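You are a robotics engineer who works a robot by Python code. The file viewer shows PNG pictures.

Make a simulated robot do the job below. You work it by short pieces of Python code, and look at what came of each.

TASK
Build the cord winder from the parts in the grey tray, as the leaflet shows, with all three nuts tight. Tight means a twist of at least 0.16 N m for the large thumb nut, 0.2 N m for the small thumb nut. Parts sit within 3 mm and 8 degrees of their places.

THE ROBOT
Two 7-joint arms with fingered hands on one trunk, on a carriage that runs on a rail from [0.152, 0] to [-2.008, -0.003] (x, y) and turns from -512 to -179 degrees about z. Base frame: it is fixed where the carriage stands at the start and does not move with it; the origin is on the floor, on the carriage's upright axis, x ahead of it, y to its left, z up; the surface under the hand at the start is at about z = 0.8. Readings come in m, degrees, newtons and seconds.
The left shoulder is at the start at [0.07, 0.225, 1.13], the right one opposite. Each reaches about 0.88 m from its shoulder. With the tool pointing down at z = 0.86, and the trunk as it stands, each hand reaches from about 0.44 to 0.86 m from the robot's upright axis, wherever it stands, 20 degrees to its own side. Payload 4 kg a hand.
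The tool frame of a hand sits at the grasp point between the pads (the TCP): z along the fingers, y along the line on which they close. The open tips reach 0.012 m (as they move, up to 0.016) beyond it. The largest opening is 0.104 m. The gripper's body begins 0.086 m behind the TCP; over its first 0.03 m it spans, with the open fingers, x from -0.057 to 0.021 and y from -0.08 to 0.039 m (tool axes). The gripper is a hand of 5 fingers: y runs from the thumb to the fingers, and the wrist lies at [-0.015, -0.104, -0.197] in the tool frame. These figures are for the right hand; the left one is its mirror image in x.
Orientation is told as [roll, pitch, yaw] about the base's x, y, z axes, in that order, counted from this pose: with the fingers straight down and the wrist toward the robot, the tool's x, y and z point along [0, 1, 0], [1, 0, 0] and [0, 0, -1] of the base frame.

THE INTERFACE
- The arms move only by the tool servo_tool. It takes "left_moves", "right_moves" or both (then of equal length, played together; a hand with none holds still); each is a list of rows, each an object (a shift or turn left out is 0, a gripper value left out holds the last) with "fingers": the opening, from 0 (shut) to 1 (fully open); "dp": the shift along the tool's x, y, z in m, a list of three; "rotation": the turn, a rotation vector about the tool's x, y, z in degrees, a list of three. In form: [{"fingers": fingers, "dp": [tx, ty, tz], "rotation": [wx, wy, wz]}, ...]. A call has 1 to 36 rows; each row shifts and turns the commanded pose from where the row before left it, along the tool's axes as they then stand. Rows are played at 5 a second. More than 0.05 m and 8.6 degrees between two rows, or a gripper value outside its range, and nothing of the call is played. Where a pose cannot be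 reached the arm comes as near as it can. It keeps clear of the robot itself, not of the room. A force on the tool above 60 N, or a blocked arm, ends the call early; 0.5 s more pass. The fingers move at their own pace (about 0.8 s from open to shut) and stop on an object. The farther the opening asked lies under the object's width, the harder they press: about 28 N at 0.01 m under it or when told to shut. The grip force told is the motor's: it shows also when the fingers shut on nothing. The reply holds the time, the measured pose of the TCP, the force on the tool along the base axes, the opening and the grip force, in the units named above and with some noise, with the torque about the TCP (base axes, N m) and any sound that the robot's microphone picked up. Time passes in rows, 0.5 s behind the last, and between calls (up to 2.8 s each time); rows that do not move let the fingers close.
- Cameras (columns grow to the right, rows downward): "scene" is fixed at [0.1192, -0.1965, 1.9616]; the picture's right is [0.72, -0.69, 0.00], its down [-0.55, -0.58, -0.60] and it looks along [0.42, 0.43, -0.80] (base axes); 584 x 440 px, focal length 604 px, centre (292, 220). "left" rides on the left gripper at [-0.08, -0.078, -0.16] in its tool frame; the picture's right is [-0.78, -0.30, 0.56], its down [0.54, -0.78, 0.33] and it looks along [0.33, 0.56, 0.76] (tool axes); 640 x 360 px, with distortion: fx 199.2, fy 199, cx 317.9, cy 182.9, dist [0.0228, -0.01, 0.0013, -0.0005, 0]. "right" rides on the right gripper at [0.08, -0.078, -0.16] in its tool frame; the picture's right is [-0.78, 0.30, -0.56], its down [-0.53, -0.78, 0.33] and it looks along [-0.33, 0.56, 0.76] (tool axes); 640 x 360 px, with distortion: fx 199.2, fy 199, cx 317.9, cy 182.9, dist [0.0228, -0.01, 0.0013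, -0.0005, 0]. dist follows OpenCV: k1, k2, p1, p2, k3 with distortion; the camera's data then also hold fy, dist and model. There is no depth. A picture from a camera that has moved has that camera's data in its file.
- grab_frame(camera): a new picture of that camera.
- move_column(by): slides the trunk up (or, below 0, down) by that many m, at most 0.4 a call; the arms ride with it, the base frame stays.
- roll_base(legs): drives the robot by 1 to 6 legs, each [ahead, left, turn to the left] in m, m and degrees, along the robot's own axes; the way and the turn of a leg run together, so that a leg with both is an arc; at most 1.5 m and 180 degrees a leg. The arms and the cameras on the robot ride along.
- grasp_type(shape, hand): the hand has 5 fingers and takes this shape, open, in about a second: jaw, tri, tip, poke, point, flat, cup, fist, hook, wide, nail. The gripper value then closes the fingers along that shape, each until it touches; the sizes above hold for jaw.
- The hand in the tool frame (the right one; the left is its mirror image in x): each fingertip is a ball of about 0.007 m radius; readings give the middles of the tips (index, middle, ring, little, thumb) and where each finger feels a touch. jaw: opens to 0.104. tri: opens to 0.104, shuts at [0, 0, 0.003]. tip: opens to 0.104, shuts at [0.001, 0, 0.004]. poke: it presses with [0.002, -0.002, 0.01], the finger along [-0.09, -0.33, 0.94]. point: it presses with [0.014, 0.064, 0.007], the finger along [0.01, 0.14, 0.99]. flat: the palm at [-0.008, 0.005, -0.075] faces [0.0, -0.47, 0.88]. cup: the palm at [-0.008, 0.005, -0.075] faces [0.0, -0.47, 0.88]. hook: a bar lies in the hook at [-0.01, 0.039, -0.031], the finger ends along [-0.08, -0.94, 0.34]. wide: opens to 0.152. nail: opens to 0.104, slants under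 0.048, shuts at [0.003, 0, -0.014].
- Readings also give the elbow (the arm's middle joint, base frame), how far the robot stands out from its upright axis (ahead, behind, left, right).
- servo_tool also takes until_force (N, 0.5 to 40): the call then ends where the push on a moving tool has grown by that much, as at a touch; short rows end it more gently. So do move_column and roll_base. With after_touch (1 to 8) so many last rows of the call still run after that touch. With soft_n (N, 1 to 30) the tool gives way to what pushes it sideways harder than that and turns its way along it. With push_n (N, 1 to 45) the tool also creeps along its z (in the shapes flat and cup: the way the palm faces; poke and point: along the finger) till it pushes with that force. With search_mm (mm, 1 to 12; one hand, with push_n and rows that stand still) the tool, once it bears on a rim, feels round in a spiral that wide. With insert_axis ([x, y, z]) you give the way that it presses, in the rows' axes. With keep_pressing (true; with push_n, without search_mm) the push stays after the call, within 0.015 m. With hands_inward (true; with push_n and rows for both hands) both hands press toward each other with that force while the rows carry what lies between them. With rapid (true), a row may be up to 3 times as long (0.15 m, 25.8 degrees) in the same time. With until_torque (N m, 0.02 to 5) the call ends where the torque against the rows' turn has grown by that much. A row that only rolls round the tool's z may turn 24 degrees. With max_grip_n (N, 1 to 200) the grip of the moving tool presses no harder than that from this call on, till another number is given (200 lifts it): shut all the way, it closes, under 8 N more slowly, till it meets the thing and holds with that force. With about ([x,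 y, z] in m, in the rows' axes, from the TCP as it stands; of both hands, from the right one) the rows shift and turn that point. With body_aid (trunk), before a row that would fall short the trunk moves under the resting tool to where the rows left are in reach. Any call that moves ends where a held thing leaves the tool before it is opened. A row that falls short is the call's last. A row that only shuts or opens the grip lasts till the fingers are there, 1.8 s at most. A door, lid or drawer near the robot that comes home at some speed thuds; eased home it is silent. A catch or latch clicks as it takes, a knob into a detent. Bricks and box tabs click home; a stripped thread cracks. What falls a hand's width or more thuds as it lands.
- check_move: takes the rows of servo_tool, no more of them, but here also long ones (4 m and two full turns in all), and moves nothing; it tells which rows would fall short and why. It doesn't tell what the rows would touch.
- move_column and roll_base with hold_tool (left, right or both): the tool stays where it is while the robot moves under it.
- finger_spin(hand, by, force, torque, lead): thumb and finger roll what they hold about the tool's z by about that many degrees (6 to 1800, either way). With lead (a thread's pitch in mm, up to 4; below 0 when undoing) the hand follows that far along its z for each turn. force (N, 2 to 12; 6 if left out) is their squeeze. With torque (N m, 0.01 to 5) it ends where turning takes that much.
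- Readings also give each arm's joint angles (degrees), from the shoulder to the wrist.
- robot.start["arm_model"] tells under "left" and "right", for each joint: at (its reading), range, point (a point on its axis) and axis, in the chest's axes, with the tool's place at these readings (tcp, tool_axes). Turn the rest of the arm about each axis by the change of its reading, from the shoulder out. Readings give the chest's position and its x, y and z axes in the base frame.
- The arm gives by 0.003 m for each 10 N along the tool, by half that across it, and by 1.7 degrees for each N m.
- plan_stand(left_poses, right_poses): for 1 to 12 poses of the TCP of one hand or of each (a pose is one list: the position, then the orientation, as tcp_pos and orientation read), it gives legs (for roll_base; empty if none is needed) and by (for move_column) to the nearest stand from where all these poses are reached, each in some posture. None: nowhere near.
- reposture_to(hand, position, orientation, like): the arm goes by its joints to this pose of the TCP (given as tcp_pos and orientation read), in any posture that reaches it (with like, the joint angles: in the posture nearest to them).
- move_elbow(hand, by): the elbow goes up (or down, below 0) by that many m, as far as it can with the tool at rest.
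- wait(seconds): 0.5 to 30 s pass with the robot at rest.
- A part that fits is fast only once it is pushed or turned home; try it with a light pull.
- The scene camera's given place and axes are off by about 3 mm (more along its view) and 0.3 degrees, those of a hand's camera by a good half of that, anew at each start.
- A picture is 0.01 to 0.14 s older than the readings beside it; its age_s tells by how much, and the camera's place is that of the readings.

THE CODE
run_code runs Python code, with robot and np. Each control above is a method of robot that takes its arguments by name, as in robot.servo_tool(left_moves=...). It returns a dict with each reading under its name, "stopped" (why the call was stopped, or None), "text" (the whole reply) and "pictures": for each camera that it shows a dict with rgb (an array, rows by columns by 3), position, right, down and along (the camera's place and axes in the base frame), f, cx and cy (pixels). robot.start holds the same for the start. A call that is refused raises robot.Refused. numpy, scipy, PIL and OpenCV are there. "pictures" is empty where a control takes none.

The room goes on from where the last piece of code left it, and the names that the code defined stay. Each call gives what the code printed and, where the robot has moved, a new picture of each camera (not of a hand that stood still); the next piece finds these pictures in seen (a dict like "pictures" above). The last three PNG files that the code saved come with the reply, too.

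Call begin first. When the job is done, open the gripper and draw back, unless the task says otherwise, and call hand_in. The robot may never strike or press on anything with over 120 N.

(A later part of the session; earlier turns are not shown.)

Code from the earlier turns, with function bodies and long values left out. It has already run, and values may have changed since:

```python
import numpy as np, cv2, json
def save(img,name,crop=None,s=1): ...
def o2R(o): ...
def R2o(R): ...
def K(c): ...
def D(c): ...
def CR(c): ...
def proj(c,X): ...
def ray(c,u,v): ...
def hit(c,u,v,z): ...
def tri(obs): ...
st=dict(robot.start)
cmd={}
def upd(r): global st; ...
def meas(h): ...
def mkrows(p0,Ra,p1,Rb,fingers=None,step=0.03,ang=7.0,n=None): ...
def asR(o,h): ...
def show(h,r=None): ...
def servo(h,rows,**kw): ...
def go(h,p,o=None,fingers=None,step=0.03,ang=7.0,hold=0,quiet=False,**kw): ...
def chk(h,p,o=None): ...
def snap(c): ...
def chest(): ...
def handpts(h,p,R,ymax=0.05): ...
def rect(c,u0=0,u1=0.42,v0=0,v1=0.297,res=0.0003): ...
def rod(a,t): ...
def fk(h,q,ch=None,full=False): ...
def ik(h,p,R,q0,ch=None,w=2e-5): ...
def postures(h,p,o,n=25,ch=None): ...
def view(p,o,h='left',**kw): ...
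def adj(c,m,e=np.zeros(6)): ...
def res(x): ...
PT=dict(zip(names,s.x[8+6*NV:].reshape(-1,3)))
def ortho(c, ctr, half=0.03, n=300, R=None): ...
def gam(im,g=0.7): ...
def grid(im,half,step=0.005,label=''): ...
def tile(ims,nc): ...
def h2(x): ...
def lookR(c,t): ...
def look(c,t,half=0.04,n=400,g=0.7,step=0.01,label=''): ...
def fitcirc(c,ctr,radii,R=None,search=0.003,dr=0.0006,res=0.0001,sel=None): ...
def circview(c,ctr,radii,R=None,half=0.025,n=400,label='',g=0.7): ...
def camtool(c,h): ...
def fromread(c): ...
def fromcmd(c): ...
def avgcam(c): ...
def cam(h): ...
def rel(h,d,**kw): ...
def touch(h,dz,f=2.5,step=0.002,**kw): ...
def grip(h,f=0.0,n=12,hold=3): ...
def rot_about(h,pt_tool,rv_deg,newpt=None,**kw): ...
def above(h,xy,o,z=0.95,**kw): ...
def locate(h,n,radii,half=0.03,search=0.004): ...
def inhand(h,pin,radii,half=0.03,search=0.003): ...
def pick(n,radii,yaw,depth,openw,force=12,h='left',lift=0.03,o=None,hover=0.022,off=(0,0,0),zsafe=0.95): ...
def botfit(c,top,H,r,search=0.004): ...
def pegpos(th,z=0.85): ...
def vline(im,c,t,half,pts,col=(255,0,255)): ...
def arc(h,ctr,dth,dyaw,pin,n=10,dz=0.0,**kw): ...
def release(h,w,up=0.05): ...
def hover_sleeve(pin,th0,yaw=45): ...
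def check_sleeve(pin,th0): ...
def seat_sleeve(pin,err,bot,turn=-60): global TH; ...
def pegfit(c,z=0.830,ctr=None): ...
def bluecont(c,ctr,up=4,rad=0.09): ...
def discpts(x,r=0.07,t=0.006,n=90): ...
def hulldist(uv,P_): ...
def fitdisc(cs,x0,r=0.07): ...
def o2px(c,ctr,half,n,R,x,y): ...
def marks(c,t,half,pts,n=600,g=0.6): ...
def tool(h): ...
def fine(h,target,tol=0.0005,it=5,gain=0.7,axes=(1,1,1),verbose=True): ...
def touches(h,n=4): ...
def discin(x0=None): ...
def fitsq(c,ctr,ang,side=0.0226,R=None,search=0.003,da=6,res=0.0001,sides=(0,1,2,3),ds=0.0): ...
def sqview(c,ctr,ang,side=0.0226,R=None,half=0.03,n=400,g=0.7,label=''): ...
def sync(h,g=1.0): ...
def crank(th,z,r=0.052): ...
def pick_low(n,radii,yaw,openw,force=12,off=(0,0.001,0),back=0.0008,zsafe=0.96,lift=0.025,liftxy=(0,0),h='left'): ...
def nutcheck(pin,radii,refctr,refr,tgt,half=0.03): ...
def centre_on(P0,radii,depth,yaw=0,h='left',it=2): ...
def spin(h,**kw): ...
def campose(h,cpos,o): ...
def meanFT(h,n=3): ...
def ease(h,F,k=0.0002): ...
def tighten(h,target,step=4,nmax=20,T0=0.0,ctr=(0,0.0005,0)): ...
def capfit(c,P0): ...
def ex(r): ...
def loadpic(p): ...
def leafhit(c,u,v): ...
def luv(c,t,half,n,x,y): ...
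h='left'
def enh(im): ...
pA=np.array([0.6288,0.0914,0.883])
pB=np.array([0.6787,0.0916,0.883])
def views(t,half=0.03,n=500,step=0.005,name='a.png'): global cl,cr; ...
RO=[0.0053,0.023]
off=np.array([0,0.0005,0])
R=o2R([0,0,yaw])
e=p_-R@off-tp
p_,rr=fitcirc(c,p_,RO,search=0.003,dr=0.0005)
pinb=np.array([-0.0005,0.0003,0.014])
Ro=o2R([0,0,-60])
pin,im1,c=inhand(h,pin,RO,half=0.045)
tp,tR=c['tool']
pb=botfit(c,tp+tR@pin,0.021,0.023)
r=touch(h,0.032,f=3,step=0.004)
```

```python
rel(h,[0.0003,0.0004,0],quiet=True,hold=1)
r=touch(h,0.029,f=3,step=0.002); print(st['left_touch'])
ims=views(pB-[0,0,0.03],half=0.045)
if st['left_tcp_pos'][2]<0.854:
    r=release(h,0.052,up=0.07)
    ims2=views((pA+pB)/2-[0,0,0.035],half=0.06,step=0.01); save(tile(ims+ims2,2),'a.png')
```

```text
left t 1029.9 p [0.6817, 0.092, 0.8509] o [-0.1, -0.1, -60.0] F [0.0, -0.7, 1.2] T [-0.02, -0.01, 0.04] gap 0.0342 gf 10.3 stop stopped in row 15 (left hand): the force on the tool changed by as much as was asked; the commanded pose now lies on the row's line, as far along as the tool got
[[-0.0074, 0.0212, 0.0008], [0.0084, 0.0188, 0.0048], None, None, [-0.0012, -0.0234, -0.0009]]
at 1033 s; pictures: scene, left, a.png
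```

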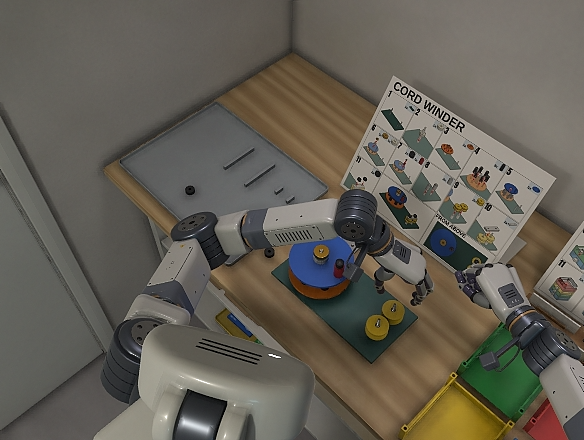

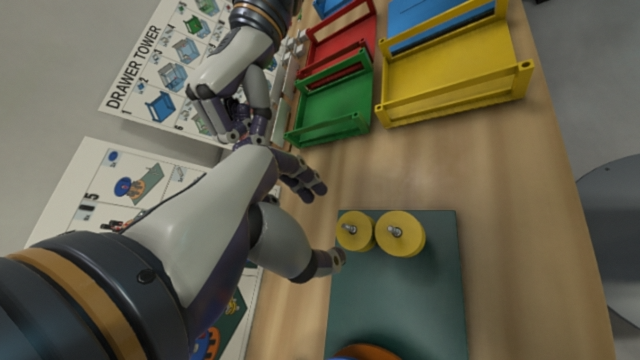

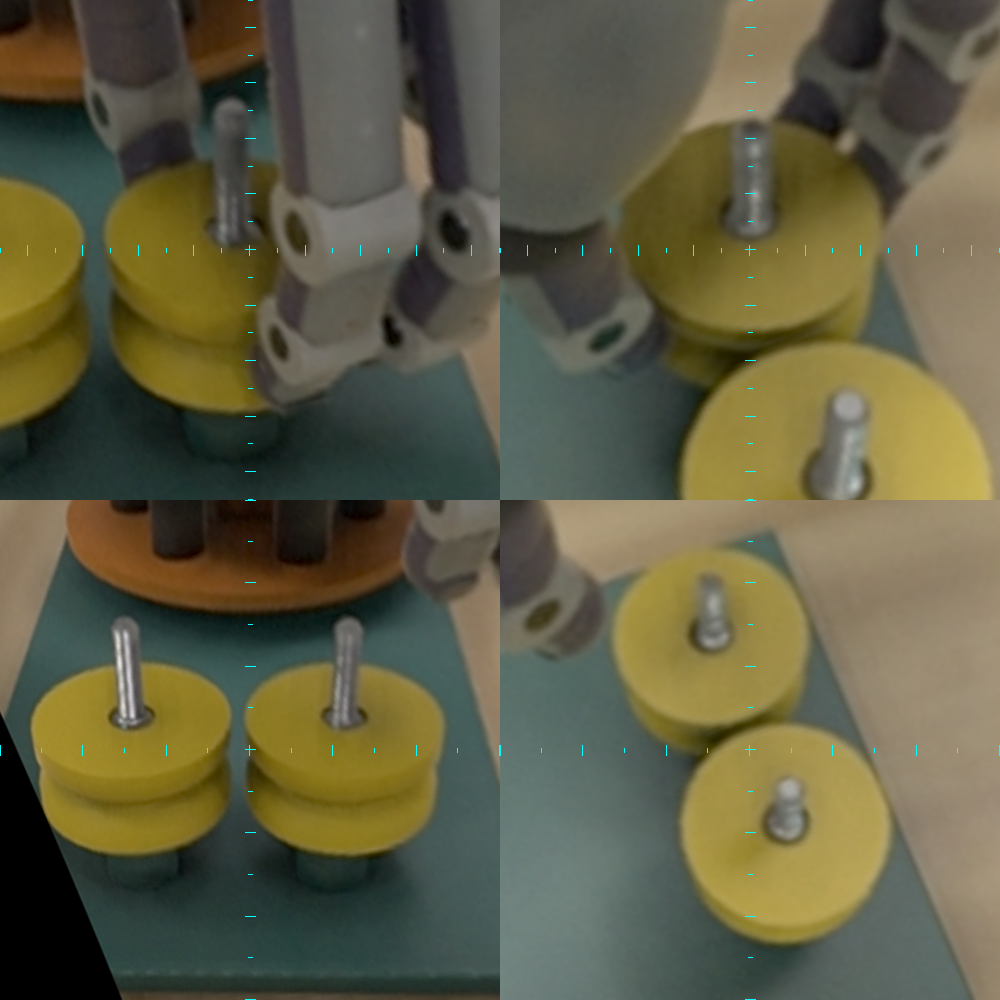

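```python
BC=(PT['br1']+PT['br2'])/2; d=PT['br2']-PT['br1']; yb=np.degrees(np.arctan2(d[1],d[0])); print(BC,yb)
R=o2R([0,0,yb])
above(h,[0.72,0.18],[0,0,-75],z=0.975,fingers=0.092/0.104)
print(chk(h,np.r_[BC[:2],0.975],R))
go(h,np.r_[BC[:2],0.975],R,hold=1); sync(h,0.6)
print(chk(h,np.r_[BC[:2],0.815],R))
go(h,np.r_[BC[:2],0.90],R,step=0.015,hold=3); print(st['left_fingertips'],st['left_joint angles'])
c=cam(h); CB=[c]; cr=cam('right')
save(tile([grid(gam(ortho(c,np.r_[BC[:2],0.808],0.06,600)),0.06,0.01),look(cr,[0.75,0.30,0.87],0.11,600,step=0.01)],2),'a.png')
```

```text
[0.7645 0.3043 0.8099] -86.89200774683727
every row is in reach
left fingertips at the last pose, as now bent (base frame): [[0.759, 0.252, 0.969], [0.776, 0.253, 0.969], [0.789, 0.313, 1.028], [0.801, 0.315, 1.035], [0.761, 0.359, 0.97]]
left t 1037.0 p [0.7656, 0.304, 0.9739] o [-0.2, 0.1, -86.9] F [-0.4, -0.7, 0.4] T [-0.03, 0.04, 0.0] gap 0.0927 gf 0.1 stop None
sync [ 1.  -0.3 -0.4]
every row is in reach
left fingertips at the last pose, as now bent (base frame): [[0.759, 0.251, 0.81], [0.776, 0.252, 0.81], [0.788, 0.313, 0.869], [0.8, 0.315, 0.876], [0.761, 0.359, 0.81]]
left t 1038.7 p [0.7633, 0.3054, 0.8987] o [-0.2, 0.1, -86.9] F [-0.4, 0.2, -0.5] T [0.01, 0.02, 0.0] gap 0.0927 gf 0.0 stop None
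[[-0.0073, 0.0526, 0.0039], [0.0097, 0.053, 0.0038], [0.0258, -0.0081, -0.0553], [0.0368, -0.0083, -0.0617], [0.0, -0.0539, 0.003]] [64.5, 40.0, -41.6, 60.0, 93.2, -96.0, -72.5]
at 1039 s; pictures: scene, left, a.png
```

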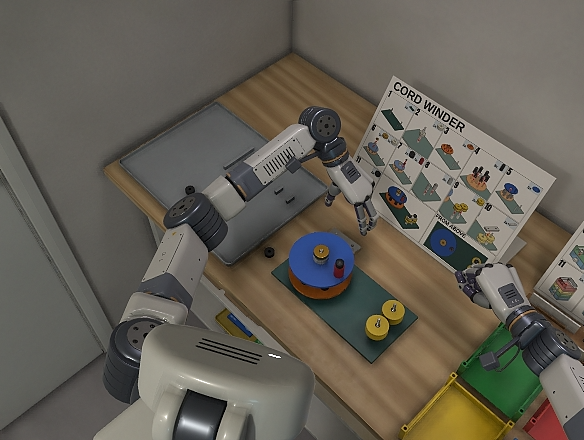

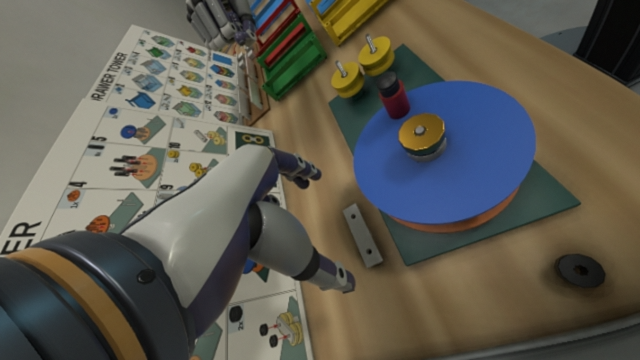

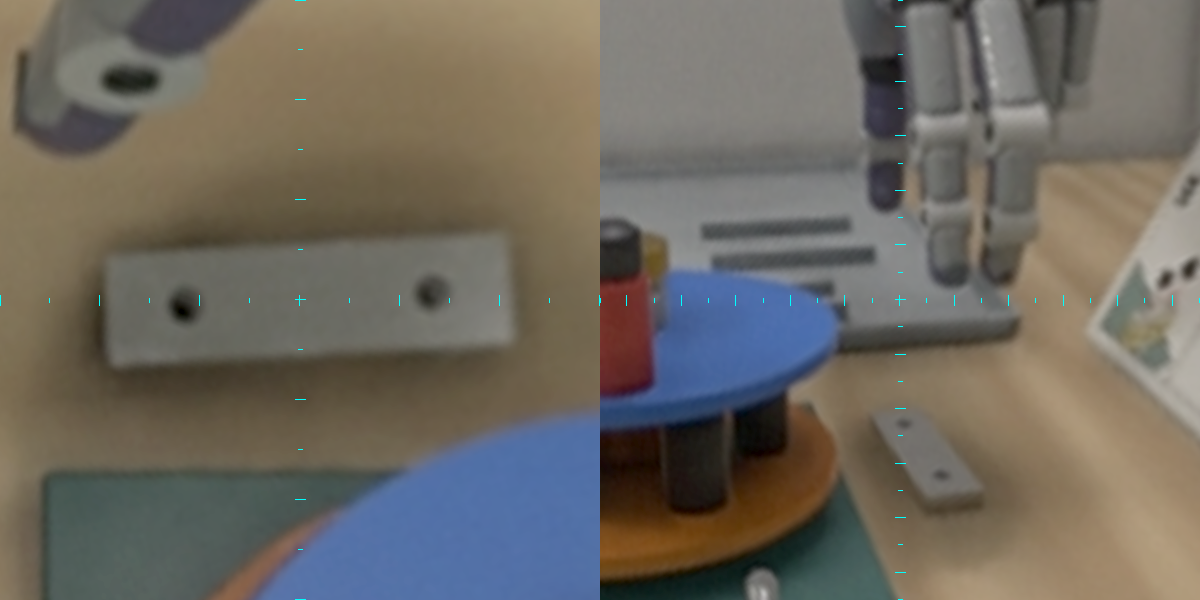

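```python
def holes(c,P1,P2,search=0.003,R=None):
    a,ra=fitcirc(c,P1,[0.0034],search=search,dr=0.0004,R=R); b,rb=fitcirc(c,P2,[0.0034],search=search,dr=0.0004,R=R)
    d=b-a; print('holes',a,b,ra,rb,'sep %.1f'%(1000*np.linalg.norm(d)),'ang %.1f'%np.degrees(np.arctan2(d[1],d[0]))); return a,b
def holeview(c,a,b,half=0.055,n=660):
    m=(a+b)/2; im=grid(gam(ortho(c,m,half,n)),half,0.01,'').copy(); s=n/(2*half)
    for p in (a,b): cv2.circle(im,(int(round((n-1)/2-(p[1]-m[1])*s)),int(round((n-1)/2-(p[0]-m[0])*s))),int(0.0034*s),(255,0,255),1)
    return im
a,b=holes(c,[0.7634,0.3274,0.808],[0.766,0.2778,0.808])
off=np.array([0.0007,0,0]); tp,tR=c['tool']; e=(a+b)/2-R@off-tp; print(e)
rel(h,[0.8*e[0],0.8*e[1],0],quiet=True)
r=rel(h,[0,0,0.835-tp[2]],step=0.005,until_force=3,hold=2)
c=cam(h); a,b=holes(c,a,b); tp,tR=c['tool']; print(((a+b)/2-tp)@tR)
cr=cam('right')
save(tile([holeview(c,a,b,n=600),look(cr,[0.75,0.30,0.85],0.08,600,step=0.01)],2),'a.png')
```

```text
holes [0.7634 0.3273 0.808 ] [0.7659 0.2779 0.808 ] [0.003] [0.003] sep 49.5 ang -87.1
[ 0.0007 -0.0014 -0.0906]
left t 1042.4 p [0.7637, 0.3032, 0.8329] o [-0.2, 0.0, -86.9] F [0.5, 0.3, 0.7] T [0.01, -0.01, 0.03] gap 0.0927 gf 0.1 stop None
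holes [0.764  0.3263 0.808 ] [0.7663 0.2771 0.808 ] [0.0032] [0.003] sep 49.3 ang -87.3
[0.001  0.0013 0.0254]
at 1042 s; pictures: scene, left, a.png
```

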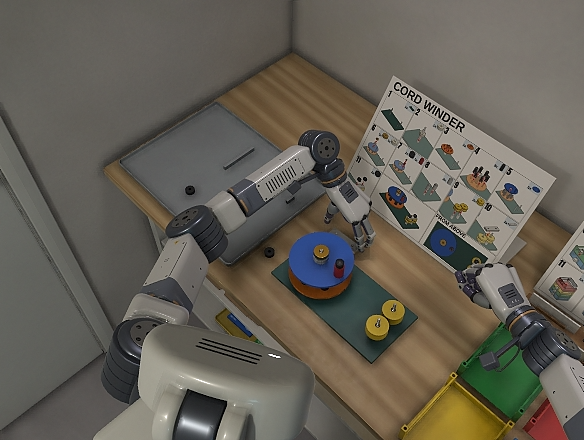

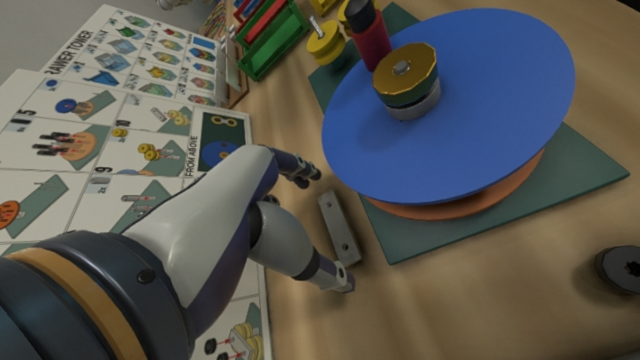

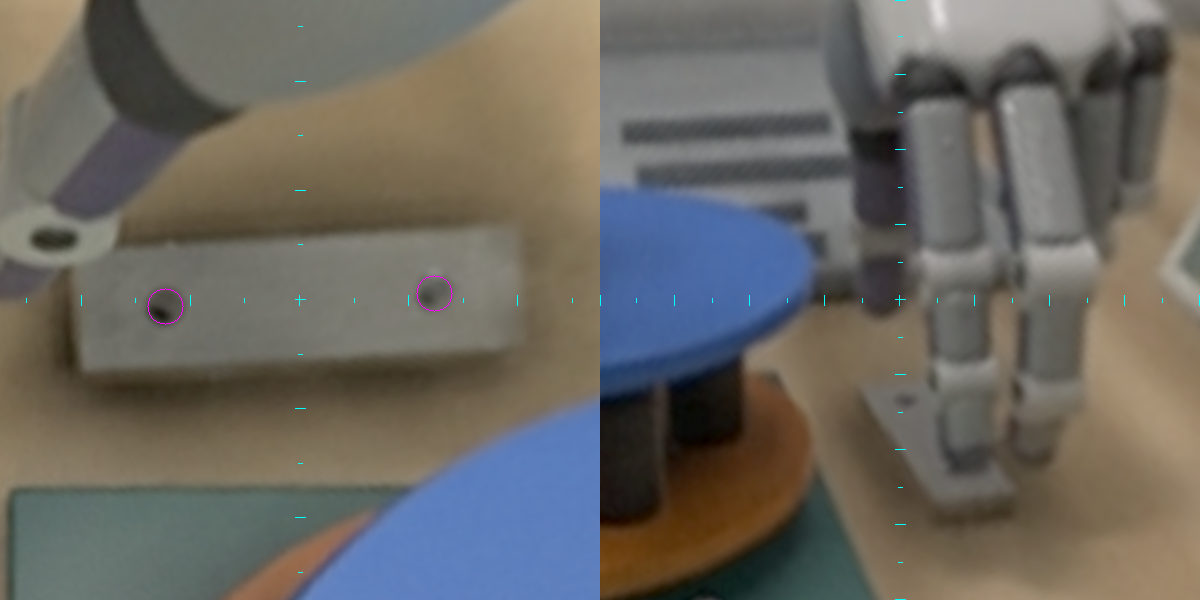

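```python
rel(h,[0.0,-0.0012,0],quiet=True)
r=touch(h,0.026,f=2.5,step=0.002); print(st['left_touch'])
c=cam(h); a,b=holes(c,a,b); tp,tR=c['tool']; print(((a+b)/2-tp)@tR,tp)
cr=cam('right')
save(tile([holeview(c,a,b,half=0.07,n=600),look(cr,[0.767,0.26,0.81],0.04,600,step=0.005)],2),'a.png')
```

```text
left t 1046.3 p [0.763, 0.3034, 0.8121] o [0.0, -0.2, -86.8] F [-0.1, 0.7, 1.3] T [-0.11, 0.0, 0.02] gap 0.0938 gf 0.0 stop stopped in row 13 (left hand): the force on the tool changed by as much as was asked; the commanded pose now lies on the row's line, as far along as the tool got
[None, [0.0123, 0.0548, 0.0119], None, None, None]
holes [0.7631 0.3279 0.808 ] [0.7657 0.2781 0.808 ] [0.003] [0.003] sep 49.9 ang -87.0
[0.001  0.0002 0.0044] [0.7633 0.3031 0.8124]
at 1046 s; pictures: scene, left, a.png
```

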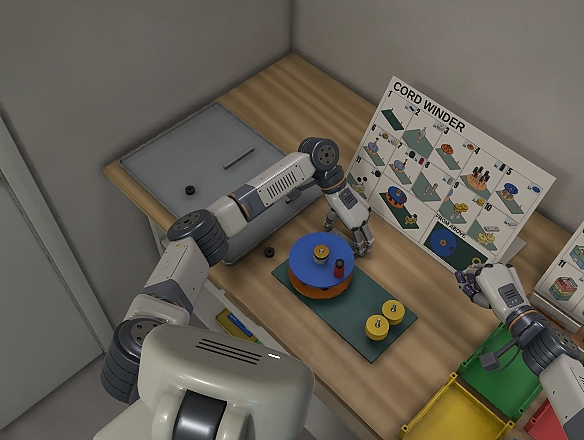

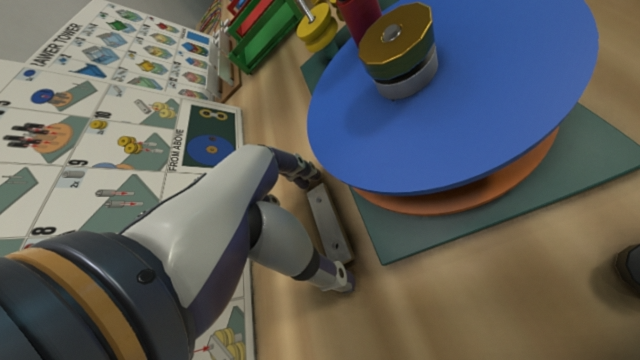

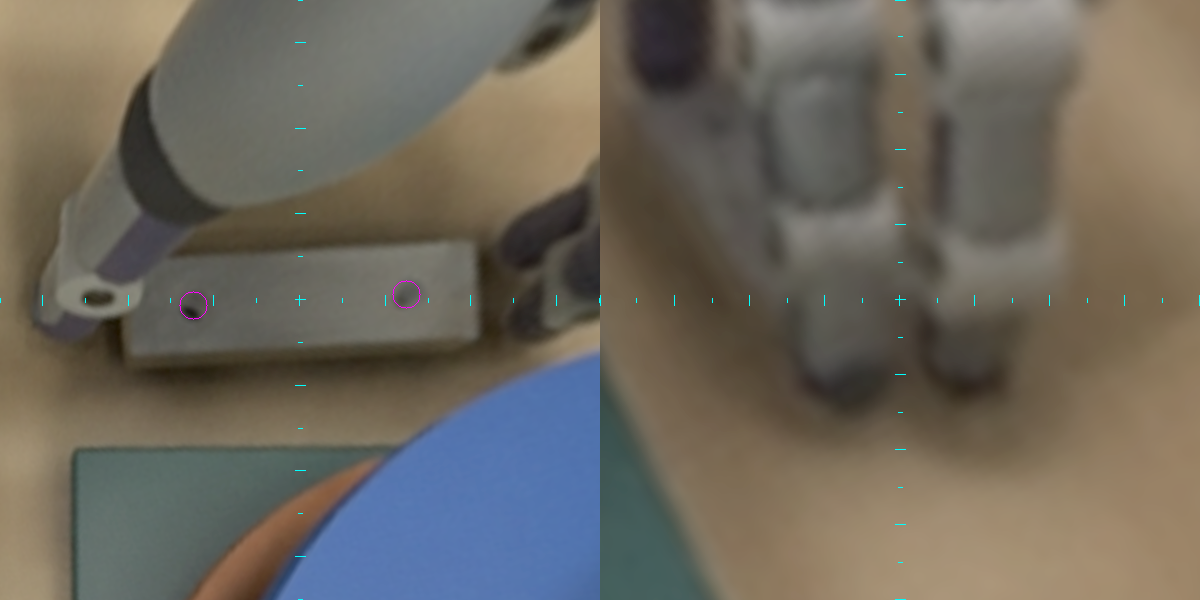

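```python
rel(h,[-0.0013,0,0.0006],hold=1)
r=grip(h,0.0,10); assert not r['stopped']
c=cam(h); a,b=holes(c,a,b); tp,tR=c['tool']; qa,qb=(a-tp)@tR,(b-tp)@tR; print(qa,qb); im0=holeview(c,a,b,half=0.07,n=600)
r=rel(h,[0.002,0,0.012],step=0.003,hold=2); print(st['left_touch'])
c=cam(h); tp,tR=c['tool']; a,b=holes(c,tp+tR@qa,tp+tR@qb); print((a-tp)@tR,(b-tp)@tR)
save(tile([im0,holeview(c,a,b,half=0.07,n=600)],2),'a.png')
```

```text
left t 1047.0 p [0.7632, 0.303, 0.8124] o [-0.1, -0.1, -86.8] F [0.0, 0.0, -0.8] T [0.01, -0.01, -0.02] gap 0.0933 gf 0.1 stop None
left t 1049.0 p [0.7634, 0.3029, 0.8126] o [-0.2, 0.1, -86.8] F [-0.2, -0.2, 0.4] T [0.04, -0.01, 0.0] gap 0.0748 gf 9.9 stop None
[[-0.0088, 0.0446, 0.0044], [0.0087, 0.0449, 0.0034], [0.0256, -0.0071, -0.0643], [0.0371, -0.0076, -0.069], [-0.0004, -0.0446, 0.0038]] [('left_touch', [[-0.0096, 0.0408, 0.0035], [0.0084, 0.0403, 0.0041], None, None, [0.0, -0.0401, 0.0047]])]
holes [0.7648 0.3259 0.808 ] [0.7674 0.2763 0.808 ] [0.003] [0.003] sep 49.7 ang -87.0
[ 0.0029 -0.0237  0.0052] [0.0027 0.0259 0.0051]
left t 1050.5 p [0.7644, 0.3033, 0.8241] o [-0.2, 0.0, -86.8] F [0.4, -0.7, 0.1] T [0.0, -0.01, 0.02] gap 0.0664 gf 9.9 stop None
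[[-0.0081, 0.0361, 0.0038], [0.0091, 0.0358, 0.0047], None, None, [0.0042, -0.0429, 0.0111]]
holes [0.7647 0.3294 0.8185] [0.7676 0.2798 0.8185] [0.0034] [0.0034] sep 49.7 ang -86.6
[ 0.0016 -0.0267  0.0052] [0.0018 0.0229 0.0051]
at 1051 s; pictures: scene, left, a.png
```

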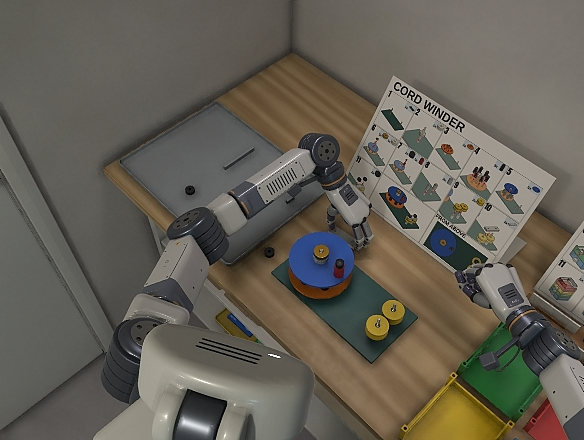

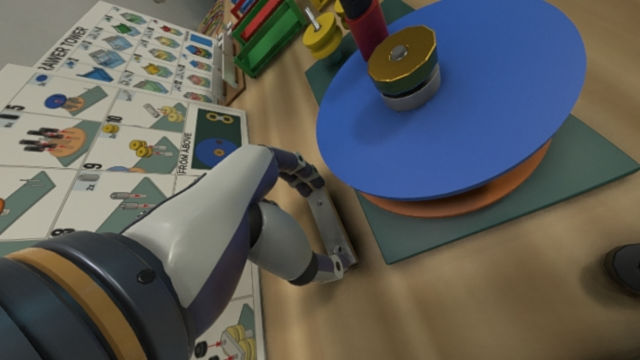

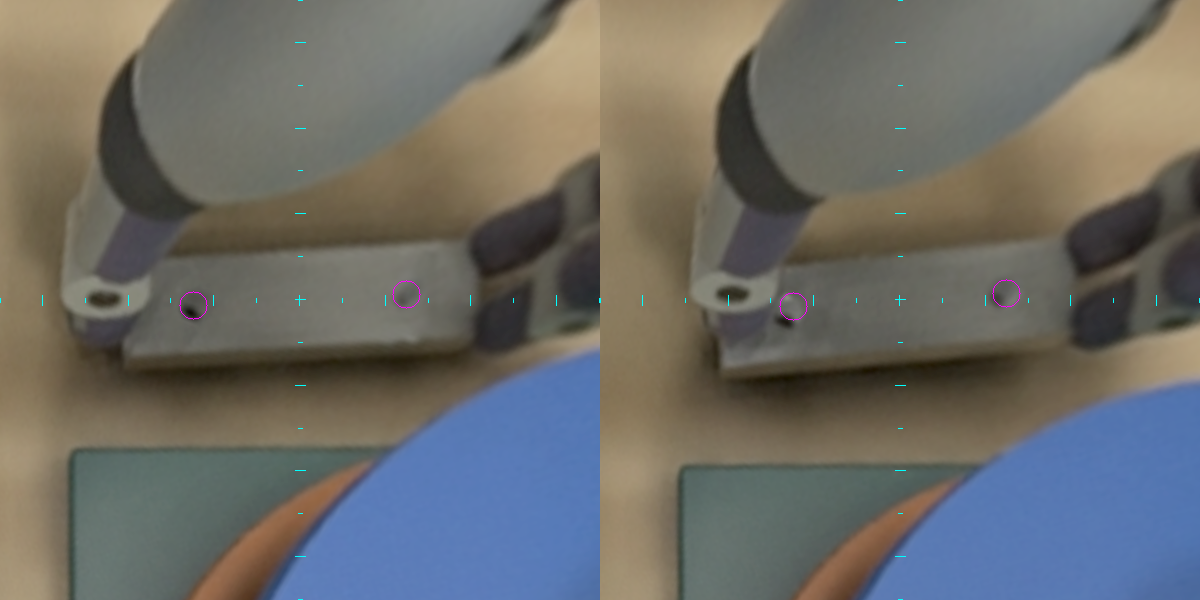

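```python
r=touch(h,0.008,f=3,step=0.002); print(st['left_touch'])
r=servo(h,[{'fingers':0.094/0.104}]+[{}]*3); show(h,r); print(ex(r))
rel(h,[0,0,0.01],step=0.005,hold=2)
c=cam(h); a,b=holes(c,[0.7647,0.329,0.808],[0.7676,0.2795,0.808],search=0.005)
save(holeview(c,a,b,half=0.07,n=600),'a.png')
```

```text
left t 1052.2 p [0.7657, 0.304, 0.8188] o [-0.2, 0.1, -86.8] F [0.7, -1.0, 0.3] T [-0.01, 0.03, 0.02] gap 0.0662 gf 9.9 stop stopped in row 4 (left hand): the force on the tool changed by as much as was asked; the commanded pose now lies on the row's line, as far along as the tool got
[[-0.0089, 0.0364, 0.0035], [0.0093, 0.0358, 0.0039], None, None, [0.0041, -0.0433, 0.0107]]
left t 1053.9 p [0.7657, 0.304, 0.819] o [-0.2, 0.1, -86.8] F [0.8, 0.5, 1.0] T [0.05, 0.03, -0.02] gap 0.0949 gf 0.0 stop None
['left_touch: [-, -, -, -, [-0.0001, -0.056, 0.0102]]']
left t 1054.8 p [0.7652, 0.3035, 0.8275] o [-0.2, 0.0, -86.8] F [-0.1, 0.1, 0.3] T [0.01, -0.01, -0.01] gap 0.0943 gf 0.2 stop None
holes [0.7597 0.324  0.808 ] [0.7626 0.2793 0.808 ] [0.0038] [0.003] sep 44.8 ang -86.3
at 1055 s; pictures: scene, left, a.png
```

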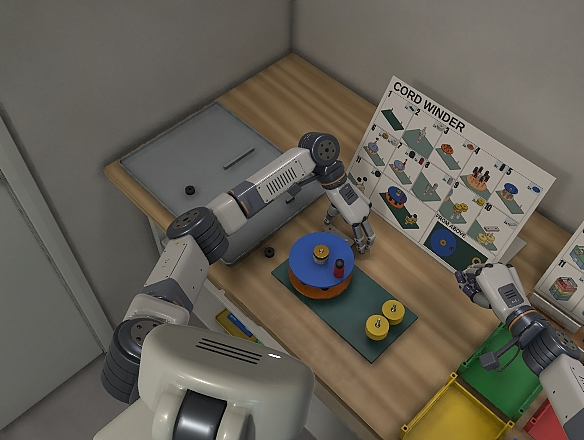

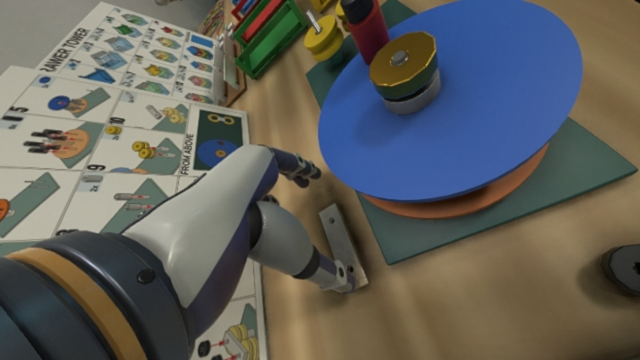

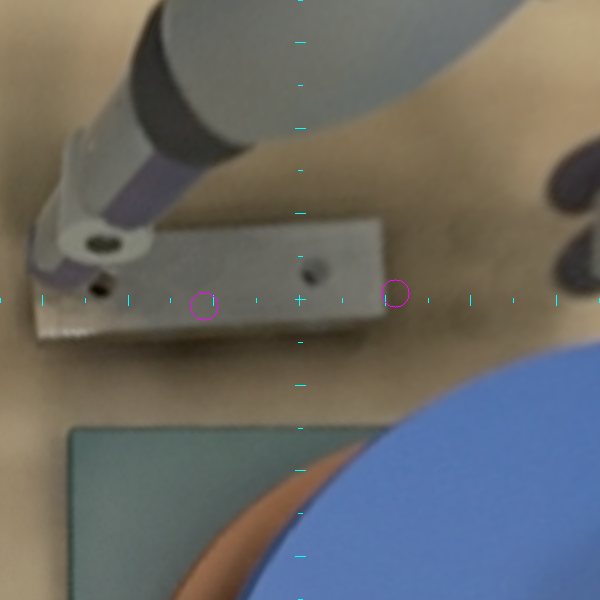

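```python
a,b=holes(c,[0.764,0.3483,0.808],[0.768,0.2985,0.808],search=0.003); tp,tR=c['tool']
m=(a+b)/2; e=m-tp; print(e)
rel(h,[e[0],e[1],0],step=0.01,hold=2,quiet=True)
r=touch(h,0.02,f=2.5,step=0.002); print(st['left_touch'])
assert st['left_tcp_pos'][2]<0.8155
rel(h,[0,0,0.0006],quiet=True)
r=servo(h,[{'fingers':0.082/0.104}]+[{}]*3); show(h,r)
r=rel(h,[0.0,0.031,0],step=0.003,until_force=4,hold=1); print(st['left_touch'])
servo(h,[{'fingers':0.09/0.104}]+[{}]*2)
rel(h,[0,0,0.03],step=0.008,hold=2)
c=cam(h); a,b=holes(c,a+[0,0.029,0],b+[0,0.029,0],search=0.005)
save(holeview(c,a,b,half=0.09,n=600),'a.png')
```

```text
holes [0.7645 0.3475 0.808 ] [0.7676 0.2983 0.808 ] [0.003] [0.003] sep 49.3 ang -86.4
[ 0.0011  0.0196 -0.0199]
left t 1058.3 p [0.7655, 0.3236, 0.8115] o [-0.1, 0.0, -86.8] F [-0.9, 0.9, 1.4] T [-0.06, -0.02, 0.01] gap 0.0945 gf 0.1 stop stopped in row 10 (left hand): the force on the tool changed by as much as was asked; the commanded pose now lies on the row's line, as far along as the tool got
[None, [0.0125, 0.0561, 0.0122], None, None, None]
left t 1060.8 p [0.7661, 0.3224, 0.813] o [-0.2, -0.1, -86.7] F [0.8, -0.4, 0.5] T [-0.01, 0.01, -0.04] gap 0.0817 gf 1.1 stop None
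left t 1062.3 p [0.7661, 0.3338, 0.8133] o [-0.2, 0.0, -86.8] F [0.4, -0.4, 0.5] T [-0.02, 0.0, -0.02] gap 0.0838 gf 0.1 stop stopped in row 6 (left hand): the held thing left the tool; the commanded pose is now the measured one
[[-0.0085, 0.04, 0.0039], [0.013, 0.0493, 0.012], None, None, [0.0002, -0.0405, 0.0036]]
left t 1064.5 p [0.7671, 0.3324, 0.8419] o [-0.1, -0.1, -86.8] F [0.4, 0.1, -0.2] T [0.03, 0.01, -0.01] gap 0.0915 gf 0.1 stop None
holes [0.7621 0.3752 0.808 ] [0.7712 0.326  0.808 ] [0.003] [0.0034] sep 50.0 ang -79.6
at 1065 s; pictures: scene, left, a.png
```

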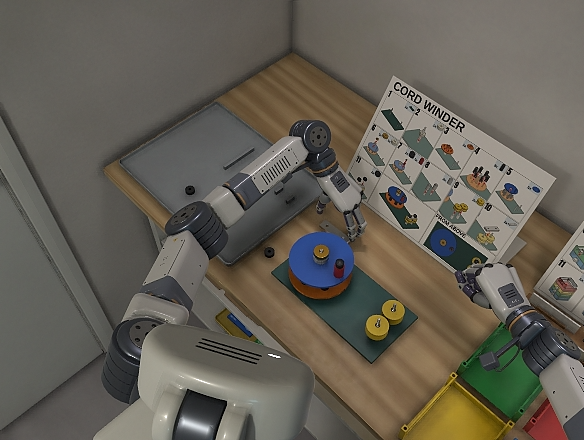

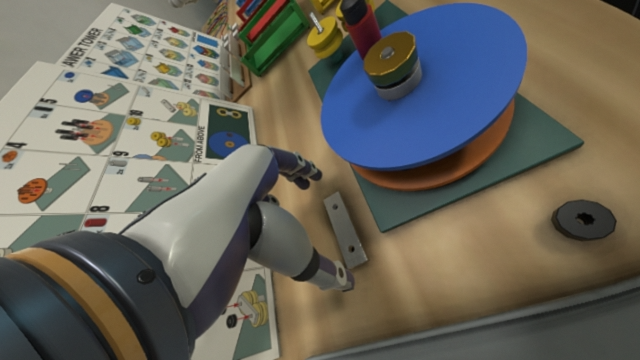

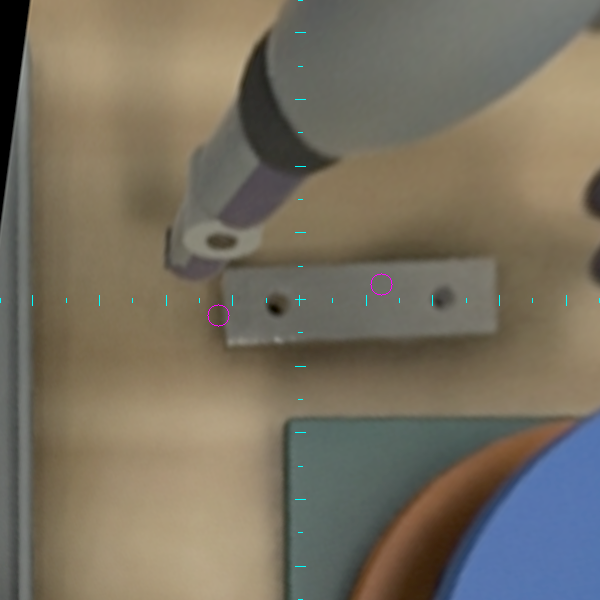

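```python
a,b=holes(c,[0.7655,0.3575,0.808],[0.7675,0.3075,0.808],search=0.003); tp,tR=c['tool']
m=(a+b)/2; e=m-tp; print(e)
rel(h,[e[0]-0.0005,e[1],0],step=0.01,hold=2,quiet=True)
r=touch(h,0.034,f=2.5,step=0.003); print(st['left_touch'])
assert st['left_tcp_pos'][2]<0.8155
rel(h,[0,0,0.001],quiet=True)
r=rel(h,[0.0,0.032,0],step=0.003,until_force=4,hold=1); print(st['left_touch'])
rel(h,[0,-0.004,0],quiet=True)
rel(h,[0,0,0.035],step=0.008,hold=2)
c=cam(h); a,b=holes(c,a+[0,0.026,0],b+[0,0.026,0],search=0.005)
save(holeview(c,a,b,half=0.09,n=600),'a.png')
```

```text
holes [0.7654 0.3575 0.808 ] [0.7673 0.3077 0.808 ] [0.003] [0.0032] sep 49.8 ang -87.8
[-0.001   0.0007 -0.0341]
left t 1068.3 p [0.7629, 0.334, 0.8128] o [-0.2, -0.1, -86.8] F [-0.3, 0.5, 0.4] T [0.0, 0.0, 0.0] gap 0.0915 gf 0.1 stop stopped in row 12 (left hand): the force on the tool changed by as much as was asked; the commanded pose now lies on the row's line, as far along as the tool got
[None, [0.0139, 0.0539, 0.0124], None, None, None]
left t 1071.3 p [0.7643, 0.364, 0.8135] o [-0.2, -0.1, -86.8] F [0.6, 0.1, 1.0] T [-0.01, 0.01, 0.01] gap 0.0919 gf 0.1 stop None
[None, [0.0139, 0.0539, 0.0124], None, None, None]
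left t 1073.5 p [0.7661, 0.3612, 0.8484] o [-0.2, -0.1, -86.8] F [0.7, 0.1, 0.2] T [0.06, 0.0, -0.01] gap 0.0919 gf 0.0 stop None
holes [0.7627 0.383  0.808 ] [0.7661 0.3337 0.808 ] [0.003] [0.0032] sep 49.4 ang -86.0
at 1074 s; pictures: scene, left, a.png
```

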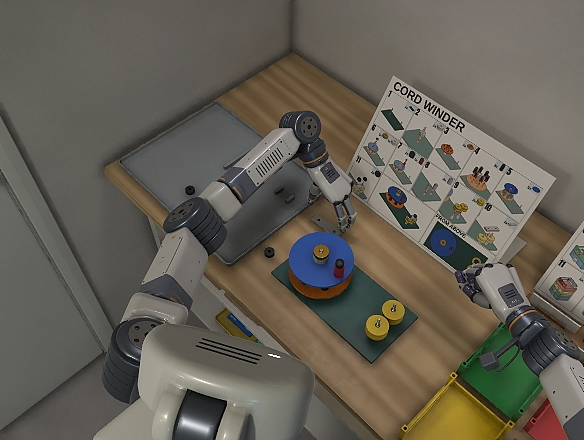

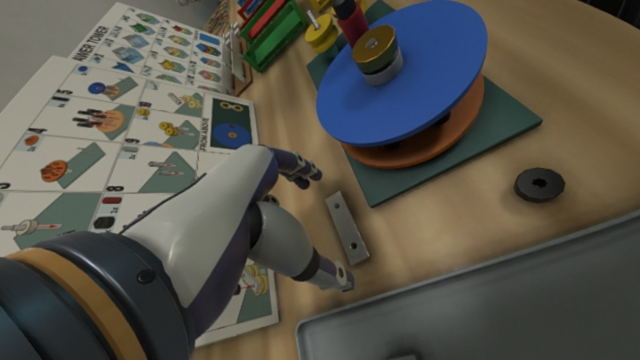

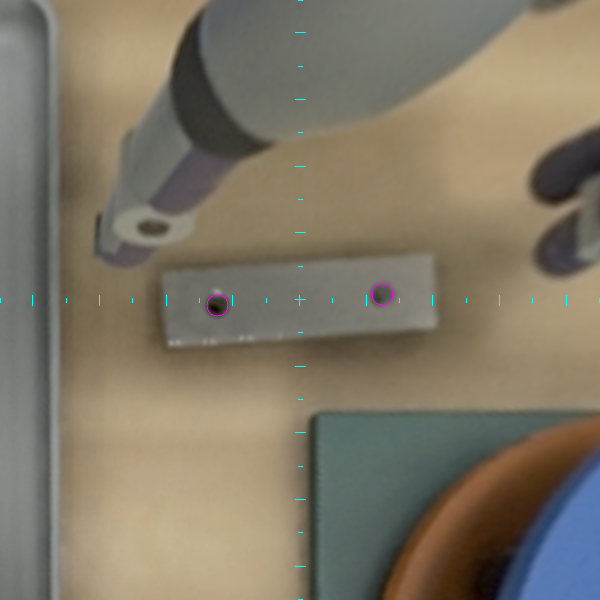

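```python
BC=(a+b)/2; yaw=4; R=o2R([0,0,yaw])
go(h,np.r_[BC[:2],0.93],step=0.02,quiet=True)
go(h,np.r_[BC[:2],0.93],R,quiet=True)
upd(robot.grasp_type(shape='nail',hand='left'))
for w in (0.048,0.022,0.032):
    r=servo(h,[{'fingers':w/0.104}]+[{}]*5); print(w,r['left_finger_gap'],r['left_fingertips'])
sync(h,0.6)
go(h,np.r_[BC[:2],0.86],R,step=0.01,hold=3,until_force=4)
c=cam(h); cr=cam('right'); a,b=holes(c,a,b); tp,tR=c['tool']; print((a-tp)@tR,(b-tp)@tR)
save(tile([holeview(c,a,b,half=0.07,n=600),look(cr,[0.75,0.35,0.87],0.08,600,step=0.01)],2),'a.png')
```

```text
0.048 0.0478 [[-0.0008, 0.0309, -0.0133], [0.0082, -0.0041, -0.0474], [0.0248, -0.0072, -0.055], [0.0356, -0.0079, -0.0615], [-0.0007, -0.0323, -0.0135]]
0.022 0.0215 [[-0.0026, 0.0184, -0.0134], [0.0082, -0.0041, -0.0474], [0.0248, -0.0072, -0.055], [0.0356, -0.0079, -0.0615], [-0.0017, -0.0189, -0.0153]]
0.032 0.031 [[-0.0023, 0.0233, -0.0133], [0.0082, -0.0041, -0.0474], [0.0248, -0.0072, -0.055], [0.0356, -0.0079, -0.0615], [-0.002, -0.0238, -0.015]]
sync [ 1.9 -1.3  0.2]
left t 1088.3 p [0.7634, 0.3584, 0.8588] o [0.0, 0.1, 4.0] F [0.7, 0.0, 0.2] T [0.03, 0.0, 0.05] gap 0.031 gf 0.0 stop None
holes [0.7657 0.3846 0.808 ] [0.7648 0.3367 0.808 ] [0.003] [0.003] sep 47.9 ang -91.0
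[0.0261 0.003  0.0511] [-0.0216 -0.0012  0.0511]
at 1088 s; pictures: scene, left, a.png
```

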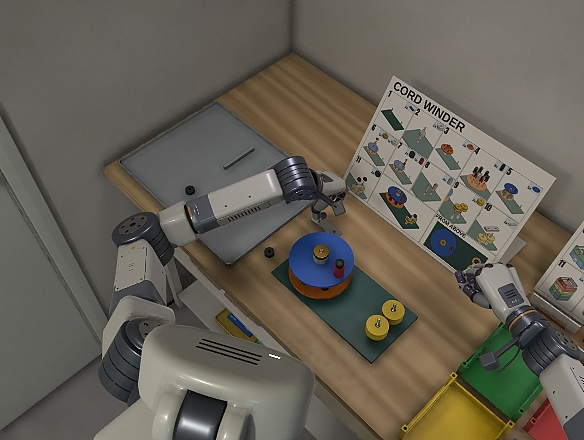

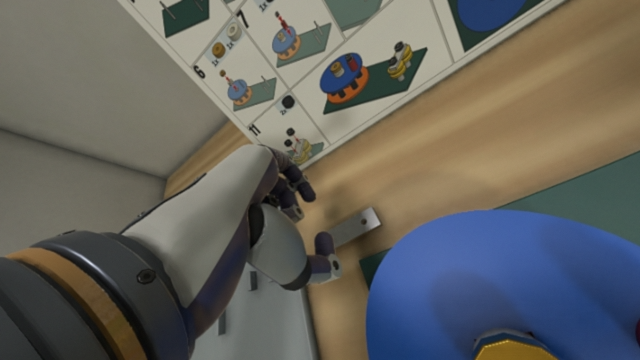

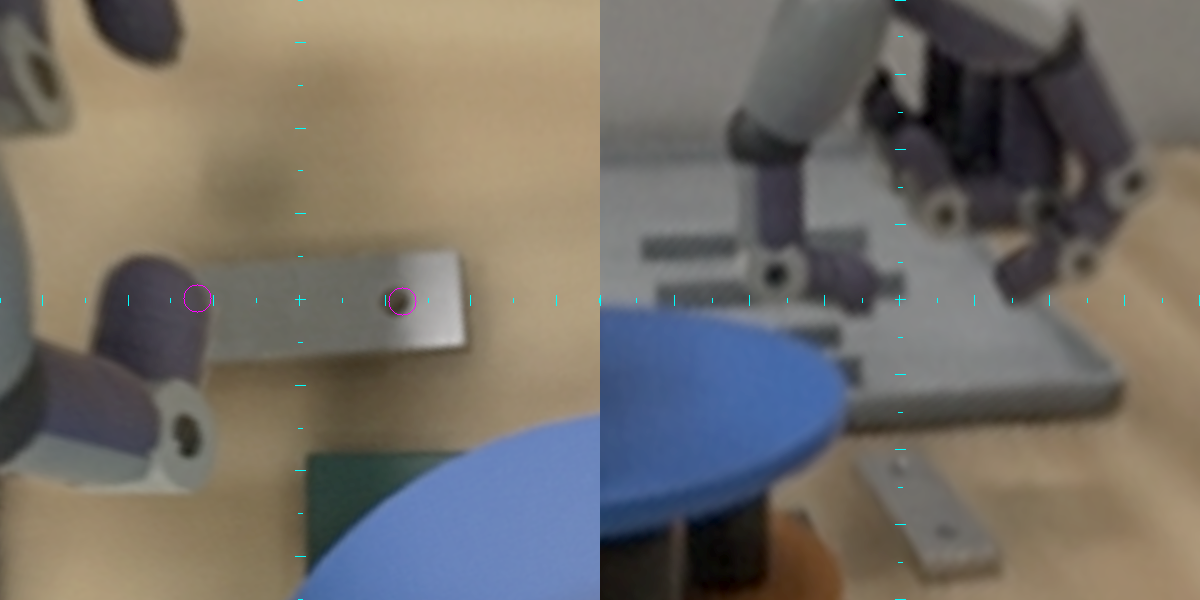

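```python
BC=np.array([0.7644,0.3590,0.808]); ux=R[:,0]
noff=np.array([-0.002,0,0])
e=BC+0.013*ux-R@noff-tp; print(e)
rel(h,[e[0],e[1],-0.03],step=0.008,until_force=3,hold=2)
c=cam(h); tp,tR=c['tool']; b,rb=fitcirc(c,[0.766,0.334,0.808],[0.0032],search=0.003,dr=0.0003); print(b,(b-tp)@tR)
ey=((b-tp)@tR)[1]; rel(h,R[:,1]*ey*0.7,quiet=True)
r=touch(h,0.028,f=3,step=0.002); print(st['left_touch'],st['left_fingertips'])
c=cam(h); cr=cam('right'); tp,tR=c['tool']; b,rb=fitcirc(c,b,[0.0032],search=0.003,dr=0.0003); print(b,(b-tp)@tR)
save(tile([holeview(c,b+0.05*ux,b,half=0.07,n=600),look(cr,[0.76,0.37,0.82],0.06,600,step=0.01)],2),'a.png')
```

```text
[-0.0013  0.0157 -0.0511]
left t 1090.2 p [0.7648, 0.374, 0.8286] o [0.0, 0.1, 4.0] F [1.6, 0.2, 0.0] T [0.01, 0.0, 0.01] gap 0.031 gf 0.0 stop None
[0.7644 0.337  0.808 ] [-0.0368 -0.003   0.0214]
left t 1094.0 p [0.7624, 0.3756, 0.8002] o [0.0, 0.1, 4.1] F [1.0, -0.3, -0.1] T [0.01, 0.02, 0.0] gap 0.031 gf 0.1 stop None
[None, [0.0139, 0.0539, 0.0124], None, None, None] [[-0.0023, 0.0233, -0.0133], [0.0082, -0.0041, -0.0474], [0.0248, -0.0072, -0.055], [0.0356, -0.0079, -0.0615], [-0.002, -0.0238, -0.015]]
[0.7648 0.3379 0.808 ] [-0.0374  0.0002 -0.0079]
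at 1094 s; pictures: scene, left, a.png
```

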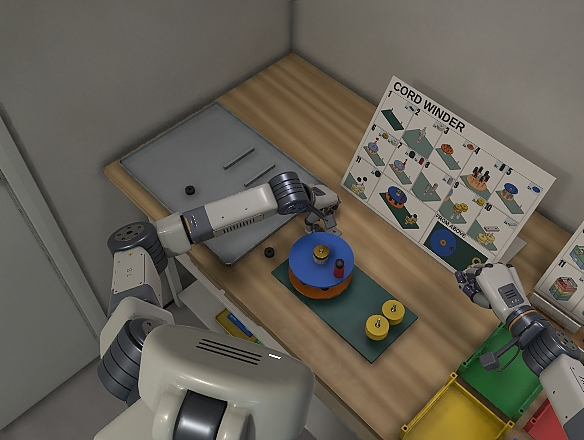

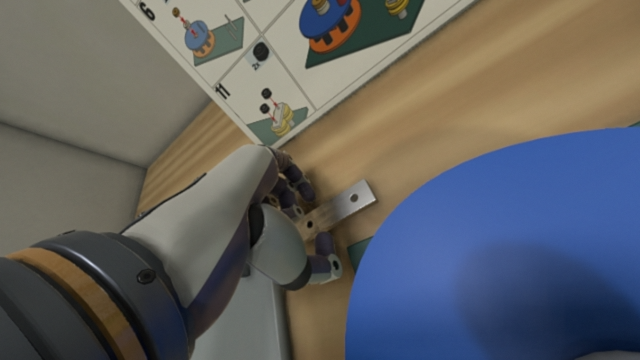

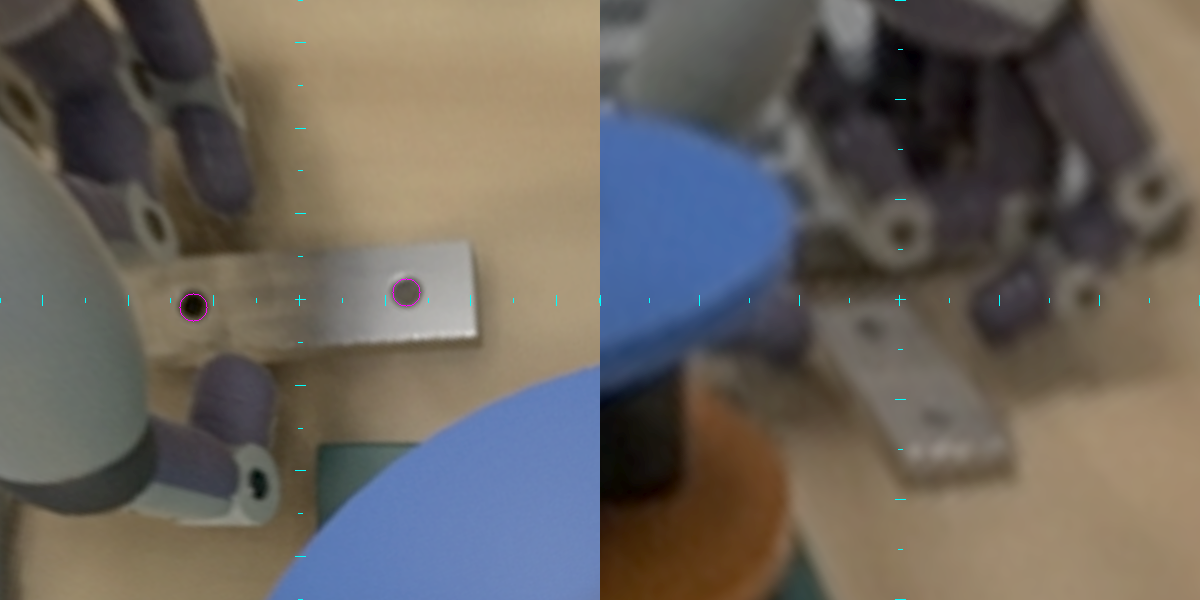

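```python
st['left_touch']=None
r=touch(h,0.012,f=3,step=0.0015); print(r.get('left_touch'),r['left_fingertips']); zt=cmd[h][0][2]
rel(h,[0,0,0.0015],quiet=True)
r=grip(h,0.0,5)
c=cam(h); tp,tR=c['tool']; a,b=holes(c,b+0.05*ux,b); print((a-tp)@tR,(b-tp)@tR); im0=holeview(c,a,b,half=0.07,n=600)
r=rel(h,0.014*ux+[0.004,0,0],step=0.003,hold=2); print(r.get('left_touch'))
c=cam(h); tp,tR=c['tool']; a,b=holes(c,a+0.014*ux+[0.004,0,0],b+0.014*ux+[0.004,0,0]); print((a-tp)@tR,(b-tp)@tR)
save(tile([im0,holeview(c,a,b,half=0.07,n=600)],2),'a.png')
```

```text
left t 1096.2 p [0.7627, 0.3738, 0.7927] o [0.0, 0.0, 4.1] F [0.3, 0.7, 1.0] T [-0.01, -0.01, 0.0] gap 0.0319 gf 0.0 stop stopped in row 8 (left hand): the force on the tool changed by as much as was asked; the commanded pose now lies on the row's line, as far along as the tool got
[[-0.0059, 0.0186, -0.0064], None, None, None, None] [[-0.0022, 0.0221, -0.0148], [0.0082, -0.0041, -0.0474], [0.0248, -0.0072, -0.055], [0.0356, -0.0079, -0.0615], [-0.001, -0.0244, -0.0139]]
left t 1098.4 p [0.7639, 0.3744, 0.7947] o [0.0, 0.1, 4.0] F [-0.2, -0.7, 1.5] T [0.04, 0.02, 0.03] gap 0.0163 gf 5.2 stop None
[[-0.0033, 0.0149, -0.0133], [0.0086, -0.0031, -0.0563], [0.025, -0.0071, -0.0633], [0.0362, -0.0059, -0.0675], [-0.0028, -0.0186, -0.0145]] [('left_touch', [[0.0004, 0.0103, -0.0114], None, None, None, [-0.002, -0.0126, -0.0103]])]
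holes [0.7634 0.3872 0.808 ] [0.7671 0.3374 0.808 ] [0.003] [0.0034] sep 49.9 ang -85.8
[ 0.0128  0.0004 -0.0131] [-0.0371  0.0006 -0.0131]
left t 1099.9 p [0.7653, 0.3885, 0.7944] o [0.0, 0.1, 4.0] F [-0.2, -0.3, 2.1] T [-0.02, -0.01, 0.01] gap 0.0163 gf 5.6 stop None
[[-0.001, 0.01, -0.0105], None, None, None, [-0.0013, -0.0121, -0.0112]]
holes [0.7651 0.401  0.808 ] [0.7693 0.3513 0.808 ] [0.003] [0.0034] sep 49.9 ang -85.2
[ 0.0127  0.0005 -0.0129] [-0.0371  0.0012 -0.013 ]
at 1100 s; pictures: scene, left, a.png
```

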